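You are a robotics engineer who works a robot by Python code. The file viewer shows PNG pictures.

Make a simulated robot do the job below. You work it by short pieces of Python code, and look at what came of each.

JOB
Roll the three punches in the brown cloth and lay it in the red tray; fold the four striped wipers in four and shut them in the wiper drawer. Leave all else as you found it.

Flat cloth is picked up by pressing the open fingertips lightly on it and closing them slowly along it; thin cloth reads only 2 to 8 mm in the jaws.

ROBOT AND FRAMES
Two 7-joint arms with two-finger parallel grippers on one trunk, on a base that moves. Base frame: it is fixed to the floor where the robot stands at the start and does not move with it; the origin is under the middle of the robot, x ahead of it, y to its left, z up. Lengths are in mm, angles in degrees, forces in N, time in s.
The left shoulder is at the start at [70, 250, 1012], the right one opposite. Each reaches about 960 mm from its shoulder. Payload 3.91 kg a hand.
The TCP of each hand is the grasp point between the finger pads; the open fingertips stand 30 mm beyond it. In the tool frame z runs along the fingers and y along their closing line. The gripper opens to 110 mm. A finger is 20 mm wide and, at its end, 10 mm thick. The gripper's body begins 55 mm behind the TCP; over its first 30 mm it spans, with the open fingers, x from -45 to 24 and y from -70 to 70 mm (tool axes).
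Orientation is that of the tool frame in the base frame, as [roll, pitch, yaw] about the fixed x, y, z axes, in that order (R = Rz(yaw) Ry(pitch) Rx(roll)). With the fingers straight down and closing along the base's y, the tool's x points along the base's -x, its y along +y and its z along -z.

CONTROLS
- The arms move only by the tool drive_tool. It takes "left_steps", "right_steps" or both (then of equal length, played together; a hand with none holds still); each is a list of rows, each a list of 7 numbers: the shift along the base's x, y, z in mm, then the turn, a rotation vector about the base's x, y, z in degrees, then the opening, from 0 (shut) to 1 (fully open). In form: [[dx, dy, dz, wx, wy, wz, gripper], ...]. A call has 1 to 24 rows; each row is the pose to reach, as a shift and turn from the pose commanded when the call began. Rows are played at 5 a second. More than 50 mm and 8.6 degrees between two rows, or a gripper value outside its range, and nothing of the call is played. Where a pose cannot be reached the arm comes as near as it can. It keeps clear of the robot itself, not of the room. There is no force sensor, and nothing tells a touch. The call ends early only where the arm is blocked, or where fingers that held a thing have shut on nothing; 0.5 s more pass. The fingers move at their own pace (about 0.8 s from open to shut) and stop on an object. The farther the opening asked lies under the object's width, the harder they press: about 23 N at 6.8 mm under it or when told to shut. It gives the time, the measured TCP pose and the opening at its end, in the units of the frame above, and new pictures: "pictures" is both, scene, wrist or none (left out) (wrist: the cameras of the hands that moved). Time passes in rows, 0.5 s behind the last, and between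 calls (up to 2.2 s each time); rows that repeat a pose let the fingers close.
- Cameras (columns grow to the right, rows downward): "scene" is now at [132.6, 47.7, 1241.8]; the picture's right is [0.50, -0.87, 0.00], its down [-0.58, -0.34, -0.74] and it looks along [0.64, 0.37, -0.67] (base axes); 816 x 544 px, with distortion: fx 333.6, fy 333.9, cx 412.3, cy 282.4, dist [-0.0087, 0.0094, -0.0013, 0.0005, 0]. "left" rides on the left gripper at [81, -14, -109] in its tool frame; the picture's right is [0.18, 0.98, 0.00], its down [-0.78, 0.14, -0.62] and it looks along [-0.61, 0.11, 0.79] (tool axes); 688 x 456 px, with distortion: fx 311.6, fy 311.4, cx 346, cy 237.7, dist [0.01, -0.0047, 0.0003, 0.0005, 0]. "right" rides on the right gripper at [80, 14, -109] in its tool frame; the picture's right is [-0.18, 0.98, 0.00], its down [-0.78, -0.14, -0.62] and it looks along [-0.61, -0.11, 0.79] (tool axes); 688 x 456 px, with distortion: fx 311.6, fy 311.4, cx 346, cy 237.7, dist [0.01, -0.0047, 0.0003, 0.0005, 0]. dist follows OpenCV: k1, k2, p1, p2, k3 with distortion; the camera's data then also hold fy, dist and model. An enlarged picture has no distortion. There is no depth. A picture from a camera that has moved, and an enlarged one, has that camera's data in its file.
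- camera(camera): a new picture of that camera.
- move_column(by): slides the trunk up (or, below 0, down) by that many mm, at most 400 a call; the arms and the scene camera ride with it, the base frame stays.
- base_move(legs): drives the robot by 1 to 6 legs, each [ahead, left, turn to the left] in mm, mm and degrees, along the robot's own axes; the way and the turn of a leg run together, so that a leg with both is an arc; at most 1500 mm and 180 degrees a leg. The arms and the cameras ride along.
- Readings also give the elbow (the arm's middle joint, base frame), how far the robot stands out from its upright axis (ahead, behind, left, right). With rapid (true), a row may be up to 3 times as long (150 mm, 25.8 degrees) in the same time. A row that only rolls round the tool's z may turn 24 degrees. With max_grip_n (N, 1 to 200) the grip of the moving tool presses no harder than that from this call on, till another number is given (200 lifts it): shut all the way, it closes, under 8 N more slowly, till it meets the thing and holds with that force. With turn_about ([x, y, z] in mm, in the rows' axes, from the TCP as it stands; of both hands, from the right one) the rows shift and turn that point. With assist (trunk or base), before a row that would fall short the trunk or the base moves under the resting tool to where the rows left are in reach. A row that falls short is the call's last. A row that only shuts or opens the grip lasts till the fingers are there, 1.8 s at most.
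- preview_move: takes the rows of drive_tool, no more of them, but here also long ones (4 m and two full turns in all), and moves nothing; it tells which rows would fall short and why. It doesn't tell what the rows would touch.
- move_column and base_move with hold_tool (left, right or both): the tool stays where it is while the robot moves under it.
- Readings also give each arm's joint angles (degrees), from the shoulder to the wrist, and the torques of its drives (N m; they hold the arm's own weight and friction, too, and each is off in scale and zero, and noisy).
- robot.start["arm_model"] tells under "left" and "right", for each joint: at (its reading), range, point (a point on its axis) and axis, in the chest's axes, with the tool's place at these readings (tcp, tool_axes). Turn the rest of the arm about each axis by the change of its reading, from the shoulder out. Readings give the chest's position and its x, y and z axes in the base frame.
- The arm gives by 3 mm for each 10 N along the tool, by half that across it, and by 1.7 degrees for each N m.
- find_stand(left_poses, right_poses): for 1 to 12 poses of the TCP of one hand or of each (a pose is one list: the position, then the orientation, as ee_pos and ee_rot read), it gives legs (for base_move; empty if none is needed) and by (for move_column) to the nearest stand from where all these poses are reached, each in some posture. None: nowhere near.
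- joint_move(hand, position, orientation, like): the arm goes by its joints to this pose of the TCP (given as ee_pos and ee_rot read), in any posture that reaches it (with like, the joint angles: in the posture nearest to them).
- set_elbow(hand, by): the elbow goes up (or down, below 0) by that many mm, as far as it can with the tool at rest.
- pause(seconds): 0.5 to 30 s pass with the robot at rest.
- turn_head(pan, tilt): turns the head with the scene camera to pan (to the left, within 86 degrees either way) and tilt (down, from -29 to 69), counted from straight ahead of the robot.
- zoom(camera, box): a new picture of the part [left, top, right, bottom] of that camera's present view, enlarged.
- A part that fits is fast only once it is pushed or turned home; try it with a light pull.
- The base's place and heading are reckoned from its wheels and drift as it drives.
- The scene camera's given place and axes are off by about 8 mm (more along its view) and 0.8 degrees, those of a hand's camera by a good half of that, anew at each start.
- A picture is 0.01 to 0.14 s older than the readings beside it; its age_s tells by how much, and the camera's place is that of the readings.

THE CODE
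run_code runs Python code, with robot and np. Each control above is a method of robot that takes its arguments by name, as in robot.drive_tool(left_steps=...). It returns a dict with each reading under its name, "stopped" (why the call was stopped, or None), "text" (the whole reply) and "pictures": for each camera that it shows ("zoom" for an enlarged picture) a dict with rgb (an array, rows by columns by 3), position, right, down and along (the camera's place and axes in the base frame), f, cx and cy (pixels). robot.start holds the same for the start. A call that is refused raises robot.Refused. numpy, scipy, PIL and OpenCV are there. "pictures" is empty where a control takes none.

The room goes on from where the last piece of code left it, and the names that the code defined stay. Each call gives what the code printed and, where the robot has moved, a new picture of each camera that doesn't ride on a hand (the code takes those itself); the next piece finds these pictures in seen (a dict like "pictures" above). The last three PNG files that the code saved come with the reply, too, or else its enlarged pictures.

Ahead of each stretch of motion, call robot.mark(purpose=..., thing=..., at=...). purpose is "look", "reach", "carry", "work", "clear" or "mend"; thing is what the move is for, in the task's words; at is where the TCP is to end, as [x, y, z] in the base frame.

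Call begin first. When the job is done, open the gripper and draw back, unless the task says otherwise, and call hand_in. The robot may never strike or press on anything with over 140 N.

Request:
begin()

```text
The code runs in /workdir/runs/start0.
time_s: 0.0
left_ee_pos: [358.5, 459.3, 891.3]
left_ee_rot: [-179.9, 0.1, 179.6]
left_finger_gap: 110.0
left_joint angles: [29.0, 107.6, -25.4, 130.4, 104.7, -83.4, 31.1]
left_joint torques: [6.6, 17.68, 3.42, -0.19, 0.08, 0.01, 0.04]
left_elbow: [31.0, 633.9, 1119.1]
right_ee_pos: [418.2, 68.5, 879.6]
right_ee_rot: [179.6, 0.2, -179.9]
right_finger_gap: 110.0
right_joint angles: [91.1, 9.7, -81.8, 110.8, -86.5, 97.0, -78.8]
right_joint torques: [20.13, 2.31, 10.44, 0.57, -0.13, 0.26, 0.07]
right_elbow: [467.0, -298.1, 1022.0]
trunk travel left (down, up): [-447.0, 493.0]
robot x, y, heading: [2.3, 0.2, 0.1]
stands out: [530.0, 290.0, 720.0, 360.0]
chest position: [2.9, 2.0, 1011.2]
chest axes: [[1.0, 0.0, -0.0028], [0.0, 1.0, -0.0019], [0.0028, 0.0019, 1.0]]
head pan, tilt: [29.9, 42.3]
at 0 s; pictures: scene
```

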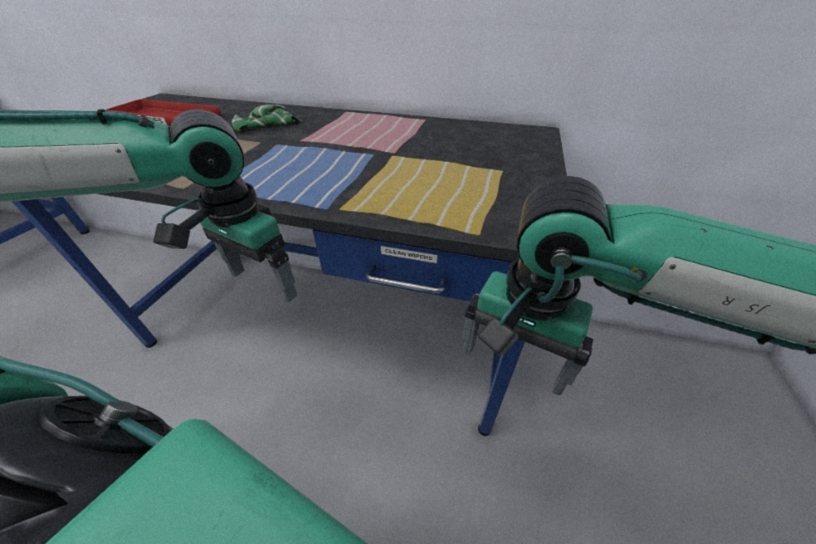

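```python
import pprint
print({k:v for k,v in robot.start.items() if k not in('pictures','text')})
p=robot.start['pictures']['scene']
print({k:v for k,v in p.items() if k!='rgb'})
z=robot.zoom(camera='scene',box=[80,60,330,230])
z2=robot.zoom(camera='scene',box=[280,90,580,320])
print([m for m in dir(robot) if not m.startswith('_')])
```

```text
{'stopped': None, 'time_s': 0.0, 'left_ee_pos': [358.5, 459.3, 891.3], 'left_ee_rot': [-179.9, 0.1, 179.6], 'left_finger_gap': 110.0, 'left_joint angles': [29.0, 107.6, -25.4, 130.4, 104.7, -83.4, 31.1], 'left_joint torques': [6.6, 17.68, 3.42, -0.19, 0.08, 0.01, 0.04], 'left_elbow': [31.0, 633.9, 1119.1], 'right_ee_pos': [418.2, 68.5, 879.6], 'right_ee_rot': [179.6, 0.2, -179.9], 'right_finger_gap': 110.0, 'right_joint angles': [91.1, 9.7, -81.8, 110.8, -86.5, 97.0, -78.8], 'right_joint torques': [20.13, 2.31, 10.44, 0.57, -0.13, 0.26, 0.07], 'right_elbow': [467.0, -298.1, 1022.0], 'trunk travel left (down, up)': [-447.0, 493.0], 'robot x, y, heading': [2.3, 0.2, 0.1], 'stands out': [530.0, 290.0, 720.0, 360.0], 'chest position': [2.9, 2.0, 1011.2], 'chest axes': [[1.0, 0.0, -0.0028], [0.0, 1.0, -0.0019], [0.0028, 0.0019, 1.0]], 'head pan, tilt': [29.9, 42.3], 'arm_model': {'left': {'at': [28.99, 107.65, -25.38, 130.44, 104.7, -83.37, 31.12], 'range': [[-66.0, 170.0], [-23.0, 147.0], [-147.0, 147.0], [2.0, 144.0], [-164.0, 164.0], [-115.0, 115.0], [-172.0, 172.0]], 'point': [[67.1, 172.5, 0.8], [67.1, 248.1, 1.0], [49.4, 362.4, 33.0], [27.8, 631.7, 109.3], [138.8, 586.4, 101.5], [352.1, 455.8, 74.0], [352.5, 455.9, 19.0]], 'axis': [[0.0, -1.0, -0.0019], [0.8733, -0.0009, 0.4871], [0.1477, -0.9524, -0.2666], [0.045, 0.2757, -0.9602], [-0.8478, 0.519, 0.1093], [-0.5226, -0.8526, -0.0051], [-0.0079, -0.0011, 1.0]], 'slides': [False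, False, False, False, False, False, False], 'tcp': [353.6, 456.1, -116.0], 'tool_axes': [[-0.9999, 0.0068, -0.0079], [0.0068, 1.0, 0.0012], [0.0079, 0.0011, -1.0]]}, 'right': {'at': [91.07, 9.72, -81.83, 110.77, -86.51, 97.0, -78.78], 'range': [[-66.0, 170.0], [-23.0, 147.0], [-147.0, 147.0], [2.0, 144.0], [-164.0, 164.0], [-115.0, 115.0], [-172.0, 172.0]], 'point': [[67.1, -176.3, 0.2], [67.1, -251.9, 0.1], [185.4, -272.1, 2.6], [464.6, -299.9, 11.3], [461.0, -181.1, 28.2], [411.7, 63.4, 61.1], [412.2, 64.0, 6.1]], 'axis': [[0.0, -1.0, -0.0019], [0.0215, 0.0019, -0.9998], [0.9854, -0.1689, 0.0209], [-0.0453, -0.1419, 0.9888], [-0.196, 0.9719, 0.1305], [-0.9805, -0.1962, -0.0114], [0.0095, 0.0108, -0.9999]], 'slides': [False, False, False, False, False, False, False], 'tcp': [413.5, 65.5, -128.9], 'tool_axes': [[-1.0, -0.0017, -0.0095], [-0.0018, 0.9999, 0.0108], [0.0095, 0.0108, -0.9999]]}}}
{'position': array([ 132.6,   47.7, 1241.8]), 'right': array([ 4.984e-01, -8.669e-01,  2.000e-04]), 'down': array([-0.585 , -0.3365, -0.7379]), 'along': array([ 0.6398,  0.3676, -0.6749]), 'f': 333.6, 'cx': 412.3, 'cy': 282.4, 'fy': 333.9, 'dist': array([-0.0087,  0.0094, -0.0013,  0.0005,  0.    ]), 'model': 'radial', 'age_s': 0.022}
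['Refused', 'start']
at 0 s; pictures: 002_zoom.png, 003_zoom.png
```

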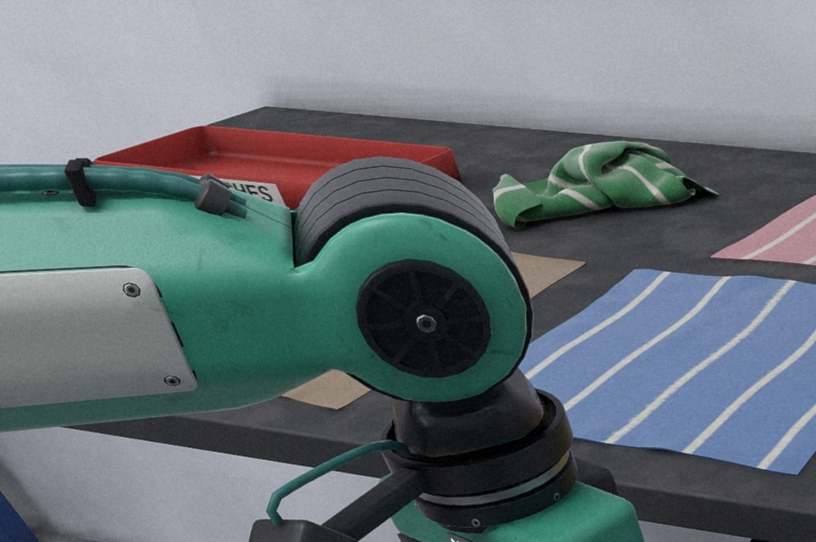

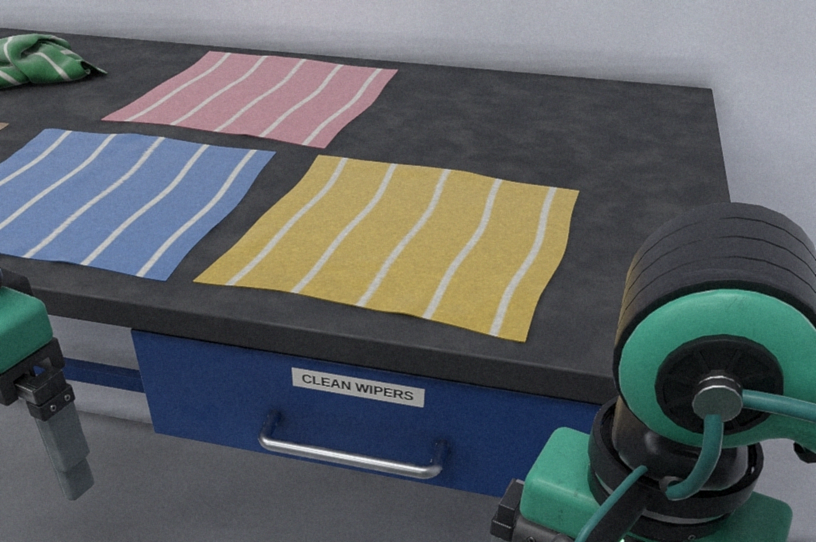

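```python
import cv2, numpy as np
from PIL import Image
from scipy.spatial.transform import Rotation as Rot
np.set_printoptions(precision=1,suppress=True,linewidth=150)
def K(p): return np.array([[p['f'],0,p['cx']],[0,p.get('fy',p['f']),p['cy']],[0,0,1.]])
def D(p): 
    d=p.get('dist',None)
    return np.zeros(5) if d is None else np.array(d,float)
def ray(p,u,v):
    n=cv2.undistortPoints(np.array([[[u,v]]],float),K(p),D(p))[0,0]
    d=n[0]*np.array(p['right'])+n[1]*np.array(p['down'])+np.array(p['along'])
    return np.array(p['position'],float),d/np.linalg.norm(d)
def onz(p,u,v,z):
    o,d=ray(p,u,v); return o+d*(z-o[2])/d[2]
def proj(p,X):
    X=np.atleast_2d(np.array(X,float))-np.array(p['position'])
    C=np.stack([X@np.array(p['right']),X@np.array(p['down']),X@np.array(p['along'])],1)
    return cv2.projectPoints(C,np.zeros(3),np.zeros(3),K(p),D(p))[0][:,0,:]
def tri(*obs):
    A=np.zeros((3,3));b=np.zeros(3);rs=[]
    for p,u,v in obs:
        o,d=ray(p,u,v);M=np.eye(3)-np.outer(d,d);A+=M;b+=M@o;rs.append((o,M))
    X=np.linalg.solve(A,b);return X,[float(np.linalg.norm(M@(X-o))) for o,M in rs]
def save(p,name,s=1):
    im=p['rgb'] if isinstance(p,dict) else p
    im=Image.fromarray(np.asarray(im).astype(np.uint8))
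    if s!=1: im=im.resize((int(im.width*s),int(im.height*s)),Image.LANCZOS)
    im.save(name)
S0=robot.start['pictures']['scene']
L0=robot.camera(camera='left')['pictures']['left'];R0=robot.camera(camera='right')['pictures']['right']
save(L0,'L0.png');save(R0,'R0.png')
for z in (700,750,800,850,900):
    print(z,[onz(S0,u,v,z) for u,v in[(341,209),(480,234),(503,170),(393,156),(558,127),(160,94)]])
```

```text
700 [array([831.9, 710.2, 700. ]), array([920.2, 277.1, 700. ]), array([1367.2,  359.1,  700. ]), array([1272.3,  794.2,  700. ]), array([1977.7,  285.4,  700. ]), array([1367.7, 2577.6,  700. ])]
750 [array([767.3, 649. , 750. ]), array([847.5, 255.9, 750. ]), array([1253.3,  330.3,  750. ]), array([1167.1,  725.3,  750. ]), array([1807.5,  263.5,  750. ]), array([1253.7, 2344.2,  750. ])]
800 [array([702.8, 587.9, 800. ]), array([774.9, 234.7, 800. ]), array([1139.4,  301.6,  800. ]), array([1061.9,  656.4,  800. ]), array([1637.2,  241.5,  800. ]), array([1139.7, 2110.7,  800. ])]
850 [array([638.3, 526.8, 850. ]), array([702.2, 213.6, 850. ]), array([1025.4,  272.9,  850. ]), array([956.8, 587.5, 850. ]), array([1466.9,  219.6,  850. ]), array([1025.8, 1877.2,  850. ])]
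900 [array([573.7, 465.6, 900. ]), array([629.5, 192.4, 900. ]), array([911.5, 244.1, 900. ]), array([851.6, 518.6, 900. ]), array([1296.6,  197.7,  900. ]), array([ 911.8, 1643.7,  900. ])]
at 0 s; pictures: L0.png, R0.png
```

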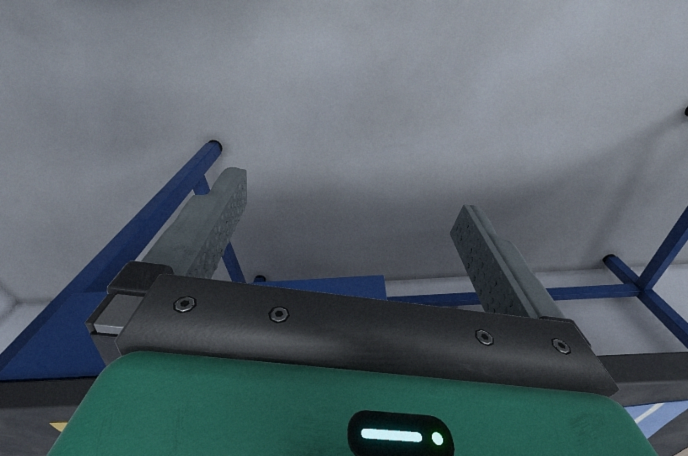

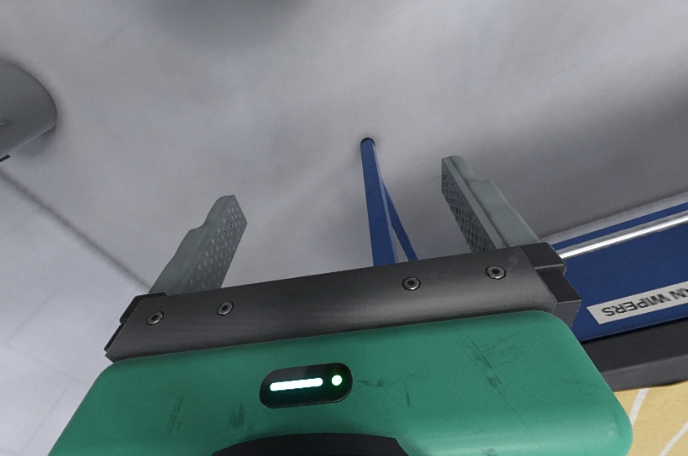

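```python
Z3=z2['pictures']['zoom'];Z2=z['pictures']['zoom']
print(tri((S0,485,433),(L0,215,146),(R0,368,142)))
print(tri((Z3,424,391),(R0,598,325)),tri((Z3,424,408),(R0,587,307)))
zr=robot.zoom(camera='right',box=[480,200,688,456])['pictures']['zoom'];save(zr,'a.png')
zl=robot.zoom(camera='left',box=[0,280,200,456])['pictures']['zoom'];save(zl,'b.png')
zl2=robot.zoom(camera='left',box=[520,280,688,456])['pictures']['zoom'];save(zl2,'c.png')
```

```text
Traceback (most recent call last):
  File "code3", line 2, in <module>
    Z3=z2['pictures']['zoom'];Z2=z['pictures']['zoom']
                                 ~^^^^^^^^^^^^
TypeError: 'int' object is not subscriptable
at 0 s; pictures: none, as the robot has not moved
```

```python
Z3=z2['pictures']['zoom']
print(tri((S0,485,433),(L0,215,146),(R0,368,142)))
print(tri((Z3,424,391),(R0,598,325)),tri((Z3,424,408),(R0,587,307)))
zr=robot.zoom(camera='right',box=[480,200,688,456])['pictures']['zoom'];save(zr,'a.png')
zl=robot.zoom(camera='left',box=[0,280,200,456])['pictures']['zoom'];save(zl,'b.png')
zl2=robot.zoom(camera='left',box=[520,280,688,456])['pictures']['zoom'];save(zl2,'c.png')
```

```text
(array([731.5,  87.2,   4.8]), [9.026107840568125, 11.181303234385258, 9.17396617136443])
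(array([652.4, 289.2, 793.2]), [4.479458744034697, 4.4794587440347655]) (array([646.4, 286.4, 776.5]), [6.222200615906531, 6.222200615906353])
at 0 s; pictures: a.png, b.png, c.png
```

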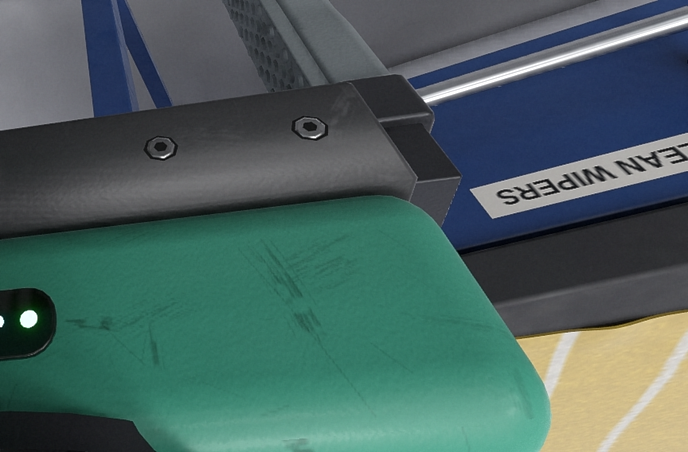

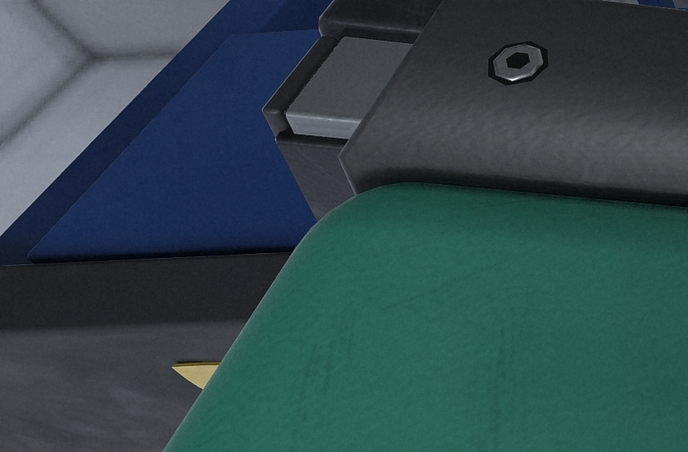

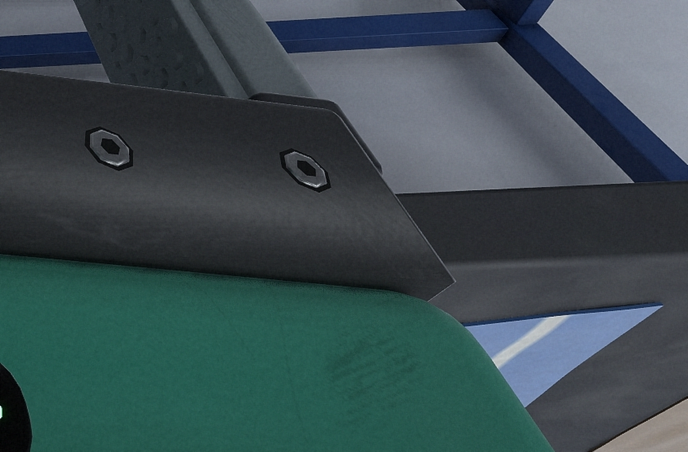

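```python
print(tri((Z3,526,341),(zl,171,366)))
def topview(p,z,x0,x1,y0,y1,s=1.0,grid=100):
    # image: up=+x, left=+y
    H=int((x1-x0)*s);W=int((y1-y0)*s)
    xs=x1-(np.arange(H)+.5)/s; ys=y1-(np.arange(W)+.5)/s
    X,Y=np.meshgrid(xs,ys,indexing='ij')
    P=np.stack([X.ravel(),Y.ravel(),np.full(X.size,float(z))],1)-np.array(p['position'])
    c=np.stack([P@np.array(p['right']),P@np.array(p['down']),P@np.array(p['along'])],1)
    ok=c[:,2]>1
    a=c[:,0]/np.maximum(c[:,2],1);b=c[:,1]/np.maximum(c[:,2],1);r2=a*a+b*b
    k1,k2,p1,p2,k3=D(p);f=1+k1*r2+k2*r2*r2+k3*r2**3
    ad=a*f+2*p1*a*b+p2*(r2+2*a*a);bd=b*f+p1*(r2+2*b*b)+2*p2*a*b
    k=K(p);u=k[0,0]*ad+k[0,2];v=k[1,1]*bd+k[1,2]
    ok&=r2<4
    u[~ok]=-10
    im=cv2.remap(np.ascontiguousarray(p['rgb']).astype(np.uint8),u.reshape(H,W).astype(np.float32),v.reshape(H,W).astype(np.float32),cv2.INTER_CUBIC)
    if grid:
        ov=im.copy()
        for x in range(int(np.ceil(x0/grid))*grid,int(x1)+1,grid):
            r=int((x1-x)*s);cv2.line(ov,(0,r),(W,r),(255,255,255),1);cv2.putText(im,str(x),(2,r-2),0,.4,(0,255,255),1);cv2.putText(ov,str(x),(2,r-2),0,.4,(0,255,255),1)
        for y in range(int(np.ceil(y0/grid))*grid,int(y1)+1,grid):
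            c_=int((y1-y)*s);cv2.line(ov,(c_,0),(c_,H),(255,255,255),1);cv2.putText(im,str(y),(c_+2,12),0,.4,(0,255,255),1);cv2.putText(ov,str(y),(c_+2,12),0,.4,(0,255,255),1)
        im=cv2.addWeighted(im,.75,ov,.25,0)
    return im
save(topview(S0,850,300,1600,0,2100,.55),'a.png')
```

```text
(array([674.3, 204.8, 866.5]), [0.773373871566735, 0.7733738715667451])
at 0 s; pictures: a.png
```

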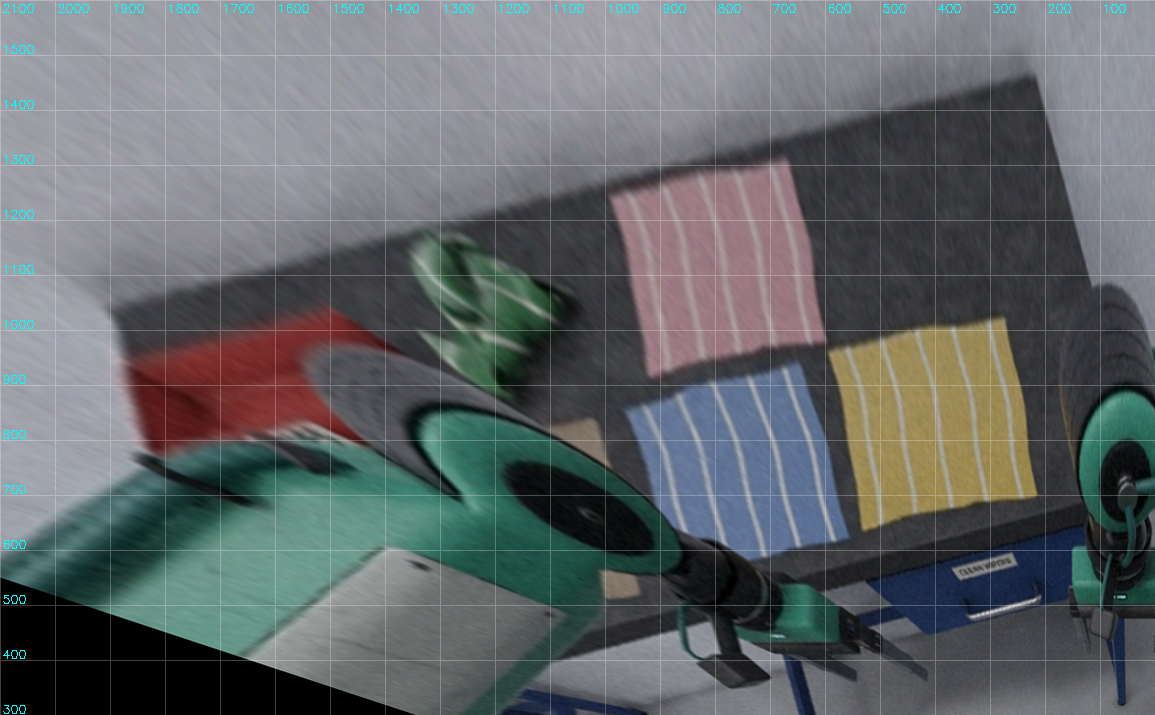

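```python
robot.mark(purpose="look",thing="work table and the way to the brown cloth",at=[358,459,1151])
r=robot.move_column(by=260)
S1=robot.camera(camera='scene')['pictures']['scene'];save(S1,'a.png')
r=robot.turn_head(pan=72,tilt=42)
S2=r['pictures']['scene']
print(r['text'])
```

```text
time_s: 5.2
left_ee_pos: [358.9, 460.0, 1151.3]
left_ee_rot: [-179.8, 0.1, 179.6]
left_finger_gap: 110.0
left_joint angles: [29.0, 107.9, -25.5, 130.5, 104.9, -83.2, 31.0]
left_joint torques: [6.51, 17.63, 3.31, -0.4, 0.1, -0.03, -0.01]
left_elbow: [30.1, 633.0, 1380.9]
right_ee_pos: [418.9, 69.0, 1139.3]
right_ee_rot: [179.6, 0.2, -179.9]
right_finger_gap: 110.0
right_joint angles: [91.0, 9.8, -81.9, 110.8, -86.5, 97.0, -78.7]
right_joint torques: [20.14, 2.05, 10.62, 0.66, -0.15, 0.26, 0.11]
right_elbow: [467.0, -298.2, 1281.9]
trunk travel left (down, up): [-707.0, 233.0]
robot x, y, heading: [2.3, 0.2, 0.1]
stands out: [530.0, 290.0, 720.0, 360.0]
chest position: [3.5, 2.4, 1271.2]
chest axes: [[1.0, 0.0, -0.0028], [0.0, 1.0, -0.0019], [0.0028, 0.0019, 1.0]]
head pan, tilt: [71.9, 42.1]
at 5 s; pictures: scene, a.png
```

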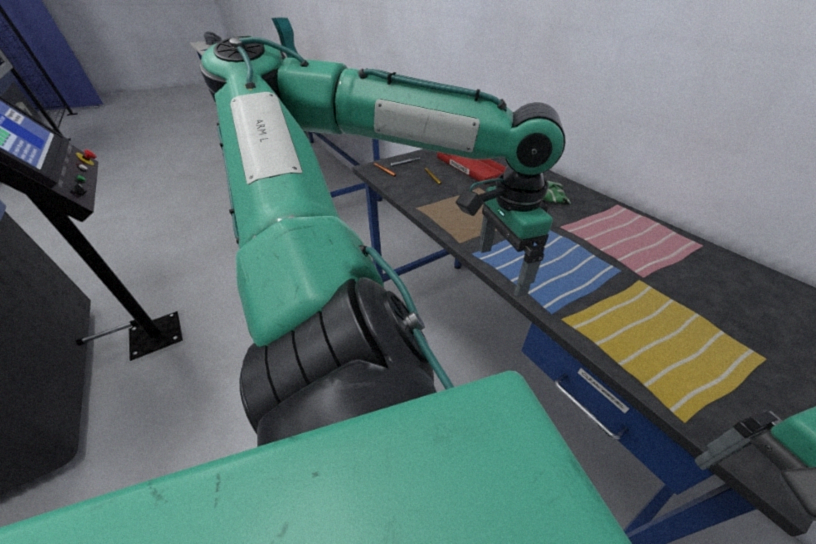

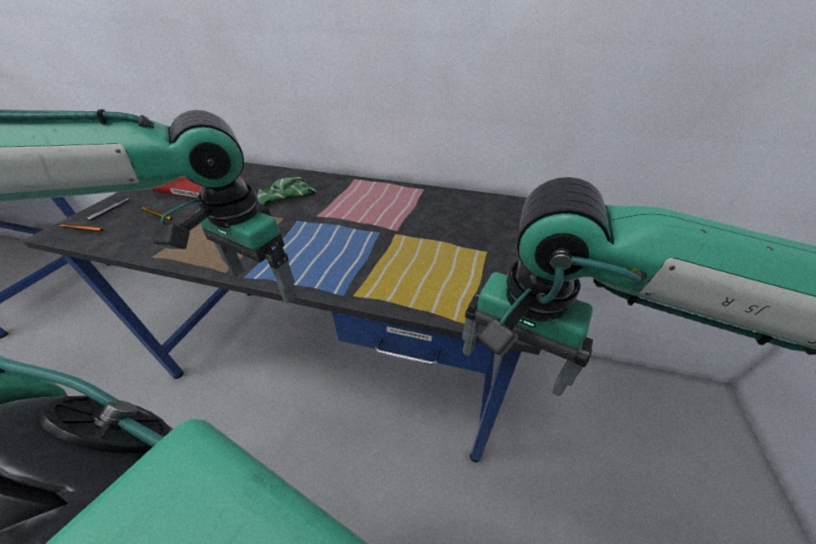

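```python
print(tri((S0,480,234),(S1,466,323)),tri((S0,341,209),(S1,355,295)),tri((S0,503,170),(S1,487,252)),tri((S0,393,156),(S1,396,234)))
print(tri((S2,684,422),(S0,480,234)),tri((S2,766,359),(S0,503,170)))
for u,v in [(155,335),(182,340),(177,312),(80,450),(90,300),(0,500)]: print((u,v),onz(S2,u,v,0))
for zz_ in (900,1000,1100,1200): print(zz_,onz(S2,97,165,zz_),onz(S2,92,212,zz_))
print('legs',onz(S1,179,376,0),onz(S1,476,459,0),onz(S1,3,335,0))
save(topview(S1,858,100,1500,0,2100,.55),'a.png')
save(topview(S2,858,100,1500,0,2100,.55),'b.png')
save(topview(S2,0,-1500,1500,0,3500,.25,250),'c.png')
```

```text
(array([663.5, 201.7, 876.7]), [0.5878181173005458, 0.587818117300656]) (array([610. , 499.8, 872. ]), [0.10201059145561492, 0.10201059145569316]) (array([956.1, 256.2, 880.3]), [0.7773325885488743, 0.7773325885488237]) (array([908.4, 555.9, 873. ]), [0.07076612440049106, 0.07076612440035074])
(array([670. , 205.9, 871.3]), [1.6753317589860757, 1.6753317589861325]) (array([956.7, 257.3, 879.6]), [1.7228475516038964, 1.7228475516039605])
(155, 335) [-947.4 1697.8    0. ]
(182, 340) [-794.  1610.1    0. ]
(177, 312) [-860.9 1857.6    0. ]
(80, 450) [-1103.6  1088.1     0. ]
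(90, 300) [-1403.6  2143.5     0. ]
(0, 500) [-1313.1   969.4     0. ]
900 [-791.1 1880.5  900. ] [-666.7 1419.6  900. ]
1000 [-646.  1583.1 1000. ] [-542.3 1198.8 1000. ]
1100 [-500.9 1285.7 1100. ] [-417.8  977.9 1100. ]
1200 [-355.9  988.3 1200. ] [-293.4  757.  1200. ]
legs [ 345.7 1546.7    0. ] [731.   80.7   0. ] [  18.2 2648.3    0. ]
at 5 s; pictures: a.png, b.png, c.png
```

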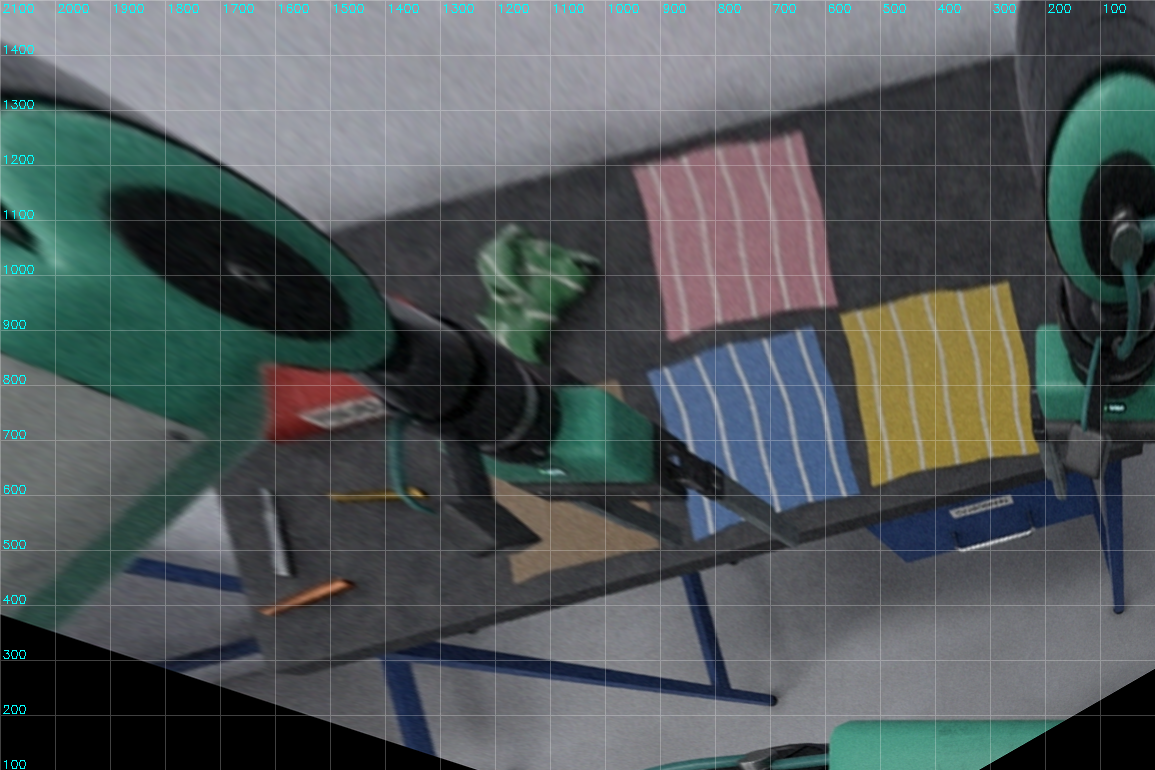

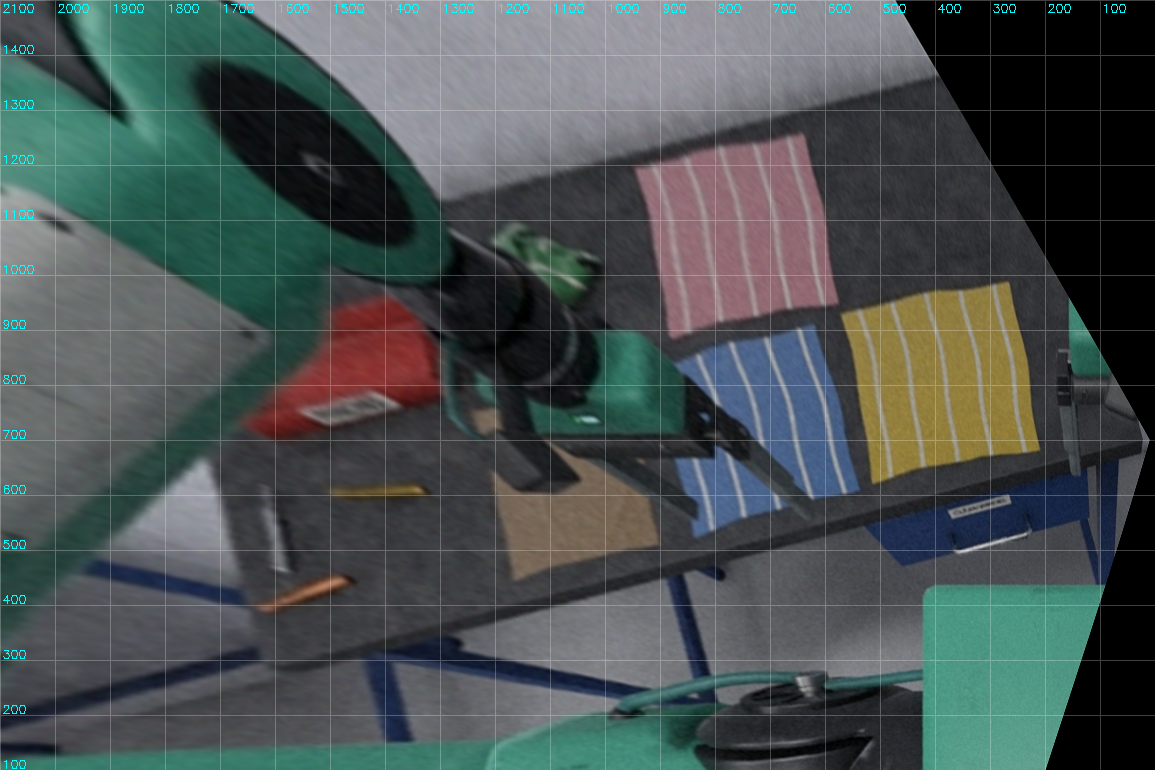

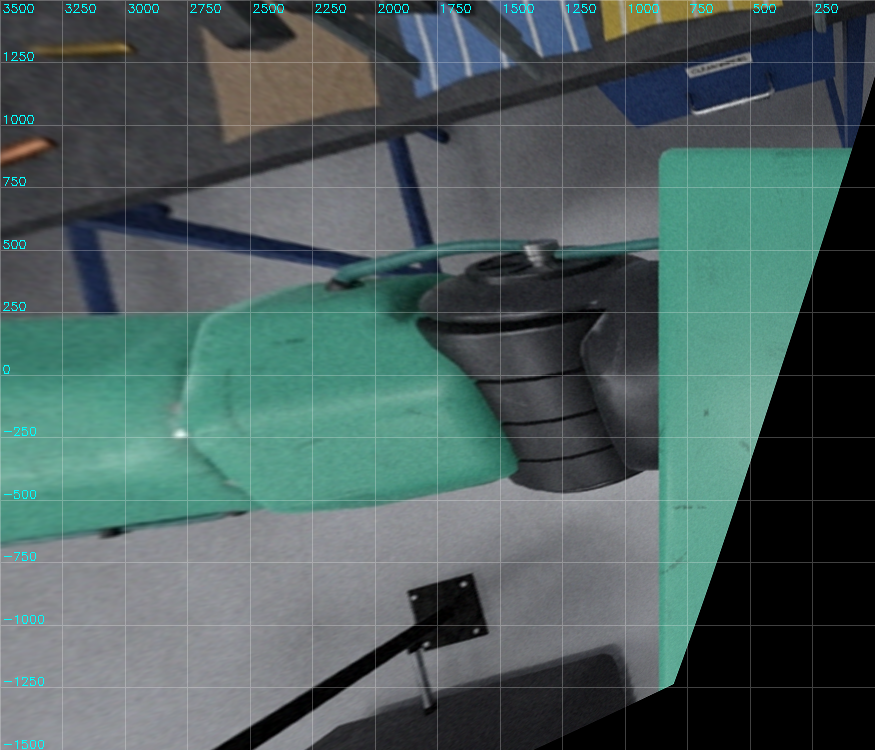

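```python
robot.mark(purpose="reach",thing="punches and brown cloth",at=[240,1570,1151])
r=robot.base_move(legs=[[135,1029,14.5]])
r=robot.turn_head(pan=5,tilt=48)
S3=r['pictures']['scene'];print(r['text'])
```

```text
time_s: 12.5
left_ee_pos: [241.7, 1577.5, 1151.3]
left_ee_rot: [-179.8, 0.1, -166.2]
left_finger_gap: 110.0
left_joint angles: [29.0, 107.9, -25.5, 130.5, 104.9, -83.2, 31.0]
left_joint torques: [6.43, 17.92, 3.54, -0.4, 0.09, -0.07, 0.03]
left_elbow: [-119.0, 1665.1, 1381.0]
right_ee_pos: [395.7, 1213.0, 1139.4]
right_ee_rot: [179.6, 0.2, -165.7]
right_finger_gap: 110.0
right_joint angles: [91.1, 9.7, -81.9, 110.8, -86.5, 97.0, -78.7]
right_joint torques: [19.88, 1.97, 10.6, 0.62, -0.12, 0.25, 0.07]
right_elbow: [533.0, 869.0, 1282.0]
trunk travel left (down, up): [-707.0, 233.0]
robot x, y, heading: [5.9, 1044.0, 14.2]
stands out: [530.0, 290.0, 720.0, 360.0]
chest position: [9.6, 1046.8, 1271.2]
chest axes: [[0.9694, 0.2455, -0.0028], [-0.2455, 0.9694, -0.0019], [0.0023, 0.0025, 1.0]]
head pan, tilt: [5.1, 48.0]
at 12 s; pictures: scene
```

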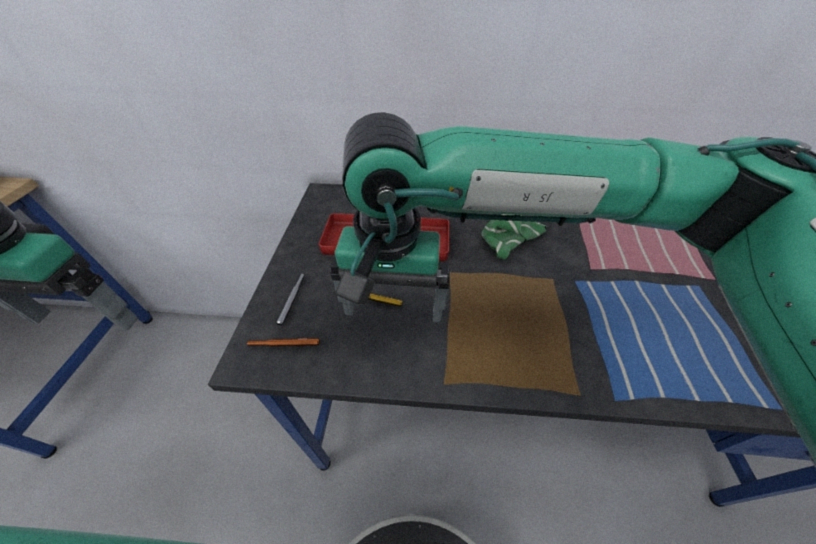

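```python
TH=np.radians(14.5);RT=Rot.from_euler('z',TH).as_matrix();OT=np.array([5.9,1044.,0])
def W(p): return OT+RT@np.array(p,float)       # table frame -> base frame
def T(p): return RT.T@(np.array(p,float)-OT)   # base frame -> table frame
def inT(p):
    q=dict(p);q['position']=T(p['position'])
    for k in('right','down','along'):q[k]=RT.T@np.array(p[k],float)
    return q
def cam(c): return inT(robot.camera(camera=c)['pictures'][c])
def zoom(c,box): return inT(robot.zoom(camera=c,box=[int(b) for b in box])['pictures']['zoom'])
s3=inT(S3);l3=cam('left');r3=cam('right')
save(topview(s3,868,300,1200,-900,650,.75),'a.png')
save(np.hstack([l3['rgb'],r3['rgb']]),'b.png')
zp=zoom('scene',[230,250,440,390]);save(zp,'c.png')
```

```text
at 12 s; pictures: a.png, b.png, c.png
```

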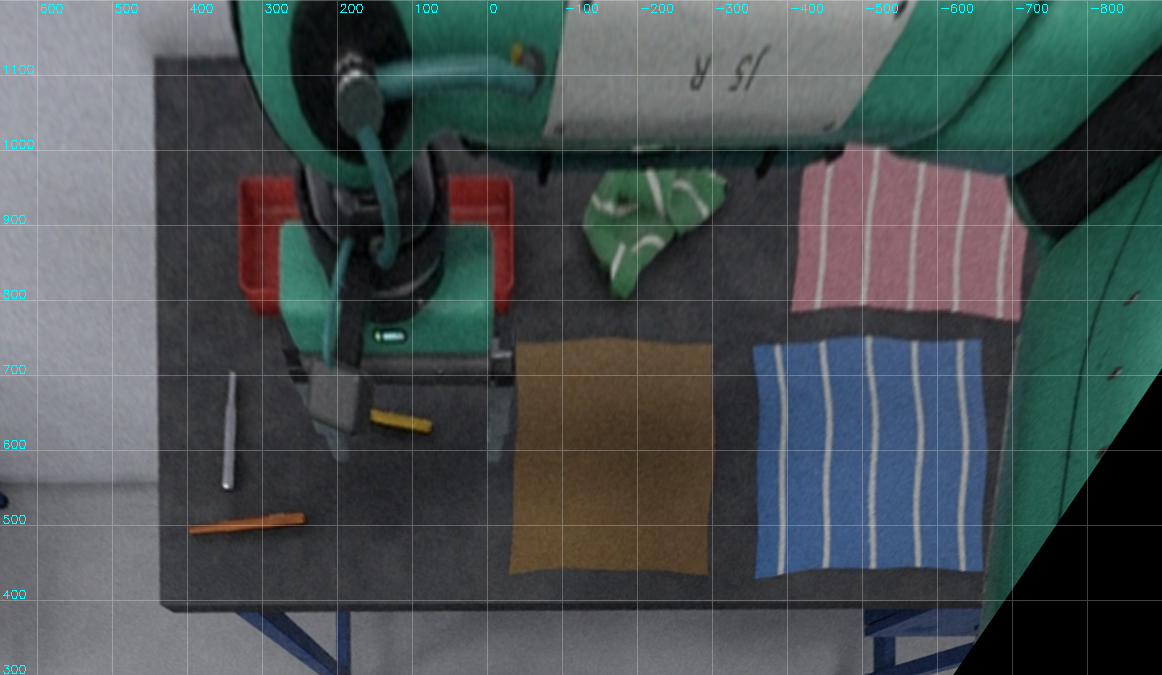

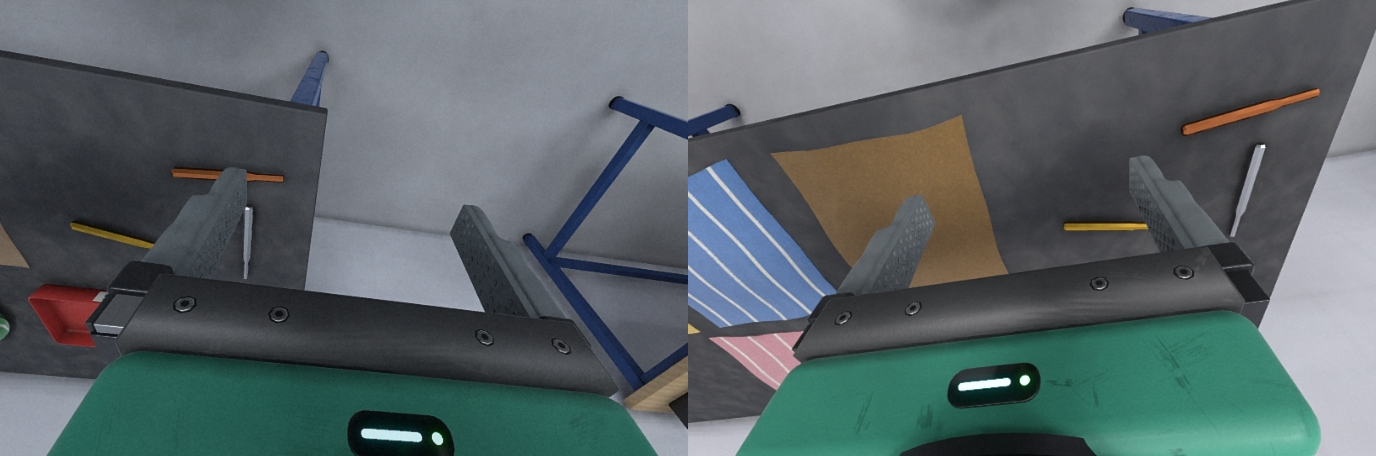

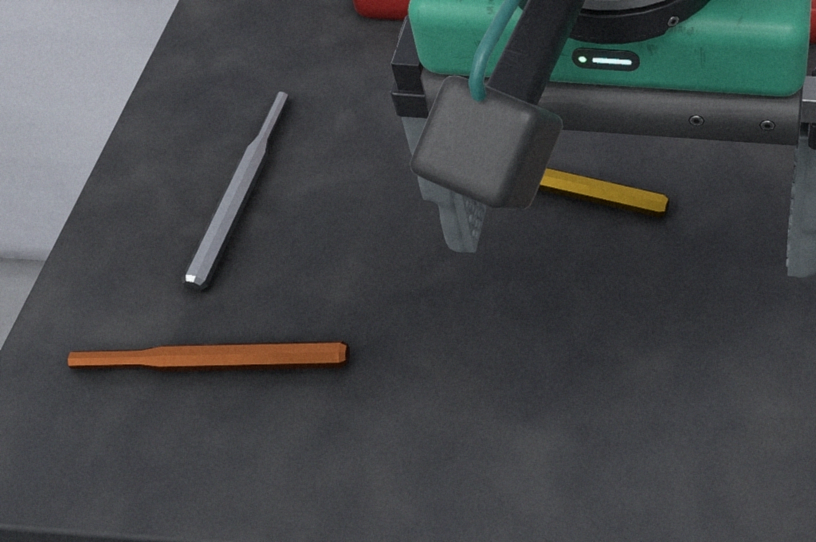

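```python
za=zoom('right',[440,40,680,250]);zb=zoom('left',[130,90,370,290]);zc=zoom('right',[20,80,320,280])
save(za,'a.png');save(zb,'b.png');save(zc,'c.png')
```

```text
at 12 s; pictures: a.png, b.png, c.png
```

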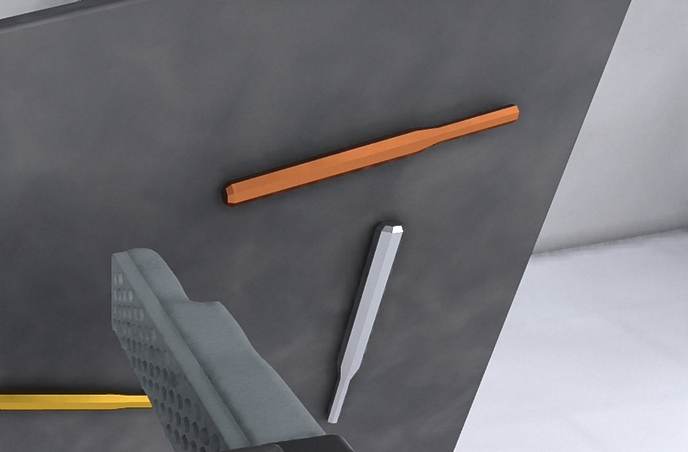

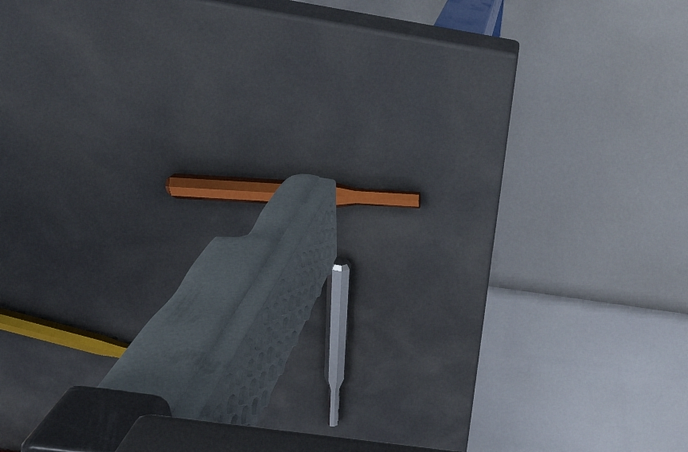

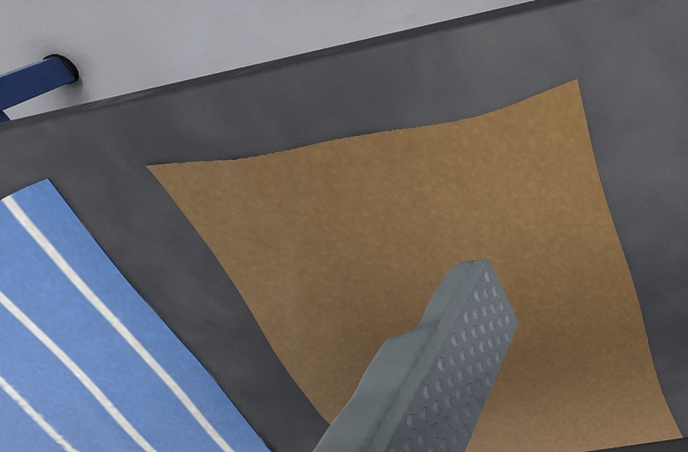

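```python
print('or head',tri((za,226,194),(zb,167,186)),tri((za,226,194),(zb,167,186),(zp,348,352)))
print('or tip',tri((za,518,112),(zb,419,201)),tri((za,518,112),(zb,419,201),(zp,68,359)))
print('si head',tri((za,392,227),(zb,341,265)),tri((za,392,227),(zb,341,265),(zp,194,284)))
print('si tip',tri((za,332,421),(zb,333,425)),tri((za,332,421),(zb,333,425),(zp,283,95)))
print('ye head',tri((r3,1064-688,227),(l3,71,226)),tri((r3,1064-688,227),(l3,71,226),(zp,668,204)))
print('brown nl',tri((zc,578,79),(s3,444,384)),'nr',tri((zc,146,165),(s3,580,395)))
for h in(860,865,870): print(h,onz(zc,578,79,h),onz(zc,146,165,h),onz(s3,444,384,h),onz(s3,580,395,h),onz(s3,450,273,h),onz(s3,553,279,h),onz(l3,29,267,h))
```

```text
or head (array([508. , 238.8, 866.3]), [4.845271572054425, 4.845271572054344]) (array([507.8, 239.7, 868.3]), [5.775121296616149, 4.086812132491294, 2.010402331795598])
or tip (array([493.2, 390.3, 863.1]), [5.509521174674653, 5.5095211746747434]) (array([491.5, 391.7, 867.1]), [7.155319790202724, 4.97344152857077, 4.528734353693228])
si head (array([549.6, 341.2, 861.9]), [5.852304605064812, 5.852304605064666]) (array([548.4, 342.3, 864.6]), [6.887072645105375, 5.276042573752401, 2.973703771068481])
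si tip (array([695. , 333.8, 867.4]), [7.483722786854606, 7.483722786854817]) (array([695.1, 334.5, 869.3]), [8.998768201233473, 6.0297201059688215, 3.158536709935558])
ye head (array([621.7,  77.7, 874.7]), [5.19210146685717, 5.192101466857111]) (array([624.9,  75.1, 871.9]), [6.402355450473619, 4.572681428017273, 2.756421678075487])
brown nl (array([444.3, -30.2, 842.3]), [2.5781772571662853, 2.5781772571663435]) nr (array([ 448.1, -309.1,  831.7]), [2.4816992091147356, 2.4816992091146033])
860 [437.9 -23.4 860. ] [ 438.6 -280.6  860. ] [438.  -30.9 860. ] [ 437.3 -297.   860. ] [745.7 -40.2 860. ] [ 746.8 -304.4  860. ] [750.8 -44.8 860. ]
865 [436.6 -22.1 865. ] [ 437.3 -275.9  865. ] [435.7 -30.6 865. ] [ 435.  -294.6  865. ] [740.9 -39.8 865. ] [ 742.  -301.9  865. ] [745.  -38.7 865. ]
870 [435.3 -20.8 870. ] [ 436.  -271.3  870. ] [433.3 -30.2 870. ] [ 432.7 -292.1  870. ] [736.1 -39.4 870. ] [ 737.2 -299.5  870. ] [739.1 -32.6 870. ]
at 12 s; pictures: none, as the robot has not moved
```

```python
from scipy.spatial.transform import Slerp
def Rd(psi,tx=0,ty=0):
    """fingers down, tool x at azimuth psi (table frame); then tilt by rotation vector (tx,ty) deg about table x,y"""
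    c,s=np.cos(np.radians(psi)),np.sin(np.radians(psi))
    R=np.array([[c,s,0],[s,-c,0],[0,0,-1.]])
    return Rot.from_rotvec(np.radians([tx,ty,0])).as_matrix()@R
CMD={};LAST={}
def meas(r,h): return T(r[h+'_ee_pos']),RT.T@Rot.from_euler('xyz',r[h+'_ee_rot'],degrees=True).as_matrix()
def sync(r,hands=('left','right')):
    for h in hands:
        p,R=meas(r,h);g=CMD[h][2] if h in CMD else r[h+'_finger_gap']
        CMD[h]=(p,R,g)
sync(r);LAST=r
def ang(A,B): return np.degrees(np.linalg.norm(Rot.from_matrix(B@A.T).as_rotvec()))
def lerp(a,b,t):
    rv=Rot.from_matrix(b[1]@a[1].T).as_rotvec()
    return (a[0]+(b[0]-a[0])*t,Rot.from_rotvec(rv*t).as_matrix()@a[1],a[2]+(b[2]-a[2])*t)
def tip(p,R,d=30): return np.array(p,float)-d*R[:,2]     # TCP for a given fingertip point
def plan(keys,v=42,w=8,ease=True,start=None):
    """keys: list of dict(left=(p,R,g),right=(p,R,g),v=,r=corner rounding 0..0.5,n=min rows). None entries keep the former value"""
    hands=[h for h in('left','right') if any(h in k for k in keys)]
    cur={h:(start or CMD)[h] for h in hands};nodes=[dict(cur)]
    for k in keys:
        for h in hands:
            if h in k:
                t=list(k[h])+[None]*(3-len(k[h]))
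                cur[h]=(np.array(t[0],float) if t[0] is not None else cur[h][0],t[1] if t[1] is not None else cur[h][1],float(t[2]) if t[2] is not None else cur[h][2])
        nodes.append(dict(cur))
    M=60;dense=[nodes[0]];cost=[0.]
    mix=lambda A,B,t:{h:lerp(A[h],B[h],t) for h in hands}
    def push(q,k,minc=0):
        a=dense[-1]
        c=max(max(np.linalg.norm(q[h][0]-a[h][0])/k.get('v',v),ang(a[h][1],q[h][1])/k.get('w',w),abs(q[h][2]-a[h][2])/k.get('gv',25)) for h in hands)
        dense.append(q);cost.append(cost[-1]+max(c,minc,1e-6))
    n=len(keys)
    L=[max(np.linalg.norm(nodes[i+1][h][0]-nodes[i][h][0]) for h in hands) for i in range(n)]
    rad=[0]+[keys[i].get('r',0) if i<n-1 else 0 for i in range(n)]
    fr=lambda rr,l:min(.5,rr/max(l,1e-6)) if rr>0 else 0
    for i,k in enumerate(keys):
        t0,t1=fr(rad[i],L[i]),1-fr(rad[i+1],L[i])
        for t in np.linspace(t0,t1,M+1)[1:]: push(mix(nodes[i],nodes[i+1],t),k,k.get('n',0)*(t1-t0)/M)
        if rad[i+1]>0:
            A=mix(nodes[i],nodes[i+1],t1);C=mix(nodes[i+1],nodes[i+2],fr(rad[i+1],L[i+1]));B=nodes[i+1]
            for t in np.linspace(0,1,M+1)[1:]: push(mix(mix(A,B,t),mix(B,C,t),t),k if t<.5 else keys[i+1])
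    cost=np.array(cost);tot=cost[-1]
    if ease and tot>2:
        N=int(np.ceil(tot+.8));wt=np.ones(N);wt[0]=wt[-1]=.6
    else:
        N=max(1,int(np.ceil(tot-1e-3)));wt=np.ones(N)
    cs=np.cumsum(wt)/wt.sum()*tot;out=[]
    for c in cs:
        j=min(max(np.searchsorted(cost,c),1),len(cost)-1)
        out.append(mix(dense[j-1],dense[j],min(1,(c-cost[j-1])/(cost[j]-cost[j-1]))))
    return out
def rows(seq,h,base):
    return [[*map(float,RT@(q[h][0]-base[0])),*map(float,np.degrees(RT@Rot.from_matrix(q[h][1]@base[1].T).as_rotvec())),float(np.clip(q[h][2]/110,0,1))] for q in seq]
def status(r,hands=('left','right')):
    for h in hands:
        p,R=meas(r,h)
        print(f" {h}: pos {p} err {p-CMD[h][0]} angerr {ang(R,CMD[h][1]):.1f} gap {r[h+'_finger_gap']} q {np.round(r[h+'_joint angles']).astype(int).tolist()}")
def play(seq,pictures='none',quiet=False,**kw):
    global LAST
    hands=list(seq[0].keys());nch=int(np.ceil(len(seq)/24));sz=int(np.ceil(len(seq)/nch))
    for i in range(0,len(seq),sz):
        ch=seq[i:i+sz];a={h+'_steps':rows(ch,h,CMD[h]) for h in hands}
        if pictures!='none' and i+sz>=len(seq): a['pictures']=pictures
        r=robot.drive_tool(**a,**kw);LAST=r
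        for h in hands: CMD[h]=ch[-1][h]
        if r['stopped']:
            print('STOPPED',r['stopped']);print(r['text']);status(r,hands);sync(r,hands);raise RuntimeError('stopped')
    if not quiet: print('t',r['time_s'],'rows',len(seq));status(r,hands)
    return r
def go(keys,pictures='none',v=42,w=8,ease=True,**kw): return play(plan(keys,v,w,ease),pictures,**kw)
def prev(keys,**kw):
    seq=plan(keys,**kw);n=len(seq)
    if n>24: seq=[seq[int(round(i))] for i in np.linspace(0,n-1,24)]
    r=robot.preview_move(**{h+'_steps':rows(seq,h,CMD[h]) for h in seq[0]});print(n,'rows:',r['text'])
def mark(purpose,thing,p): robot.mark(purpose=purpose,thing=thing,at=[float(x) for x in W(p)])
def pic(r,c): return inT(r['pictures'][c])
# yellow punch: axis
print(onz(zb,0,322,868),onz(zb,120,351,868),onz(za,0,402,868),onz(za,150,402,868),onz(r3,376,227,868))
prev([dict(left=([503,305,990],Rd(96),60),right=([634,140,990],Rd(81),60))])
```

```text
[641.2 105.7 868. ] [654.5 183.3 868. ] [623.6  97.1 868. ] [643. 200. 868.] [620.2  77.  868. ]
14 rows: every row is in reach
at 12 s; pictures: scene
```

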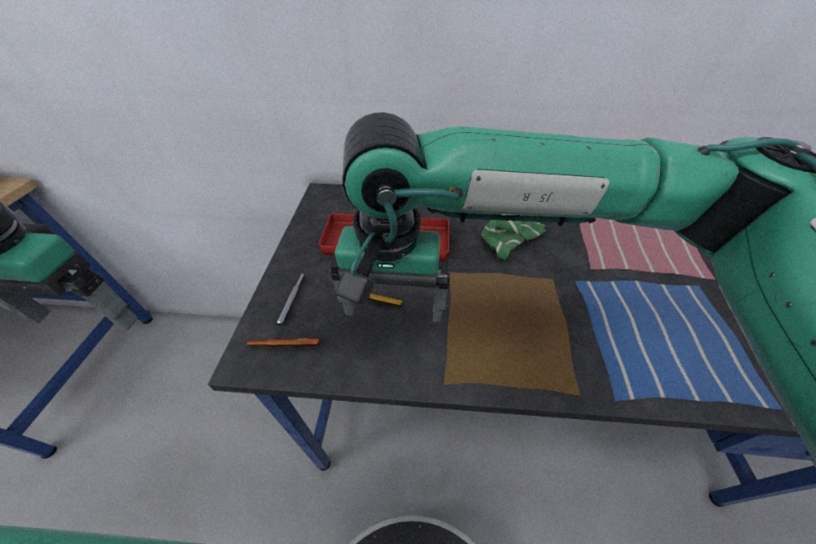

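```python
mark("reach","punches",[634,140,990])
r=go([dict(left=([500,318,1000],Rd(96),60),right=([634,140,990],Rd(81),60))],pictures='both')
l4,r4,s4=pic(r,'left'),pic(r,'right'),pic(r,'scene')
save(np.hstack([l4['rgb'],r4['rgb']]),'a.png',1.2)
```

```text
t 16.9 rows 14
 left: pos [ 499.1  317.5 1001.7] err [-0.9 -0.5  1.7] angerr 0.1 gap 59.1 q [43, 57, -45, 118, 70, -104, -35]
 right: pos [633.5 139.  990.8] err [-0.5 -1.   0.8] angerr 0.1 gap 58.9 q [81, -6, -90, 60, -99, 86, -15]
at 17 s; pictures: scene, a.png
```

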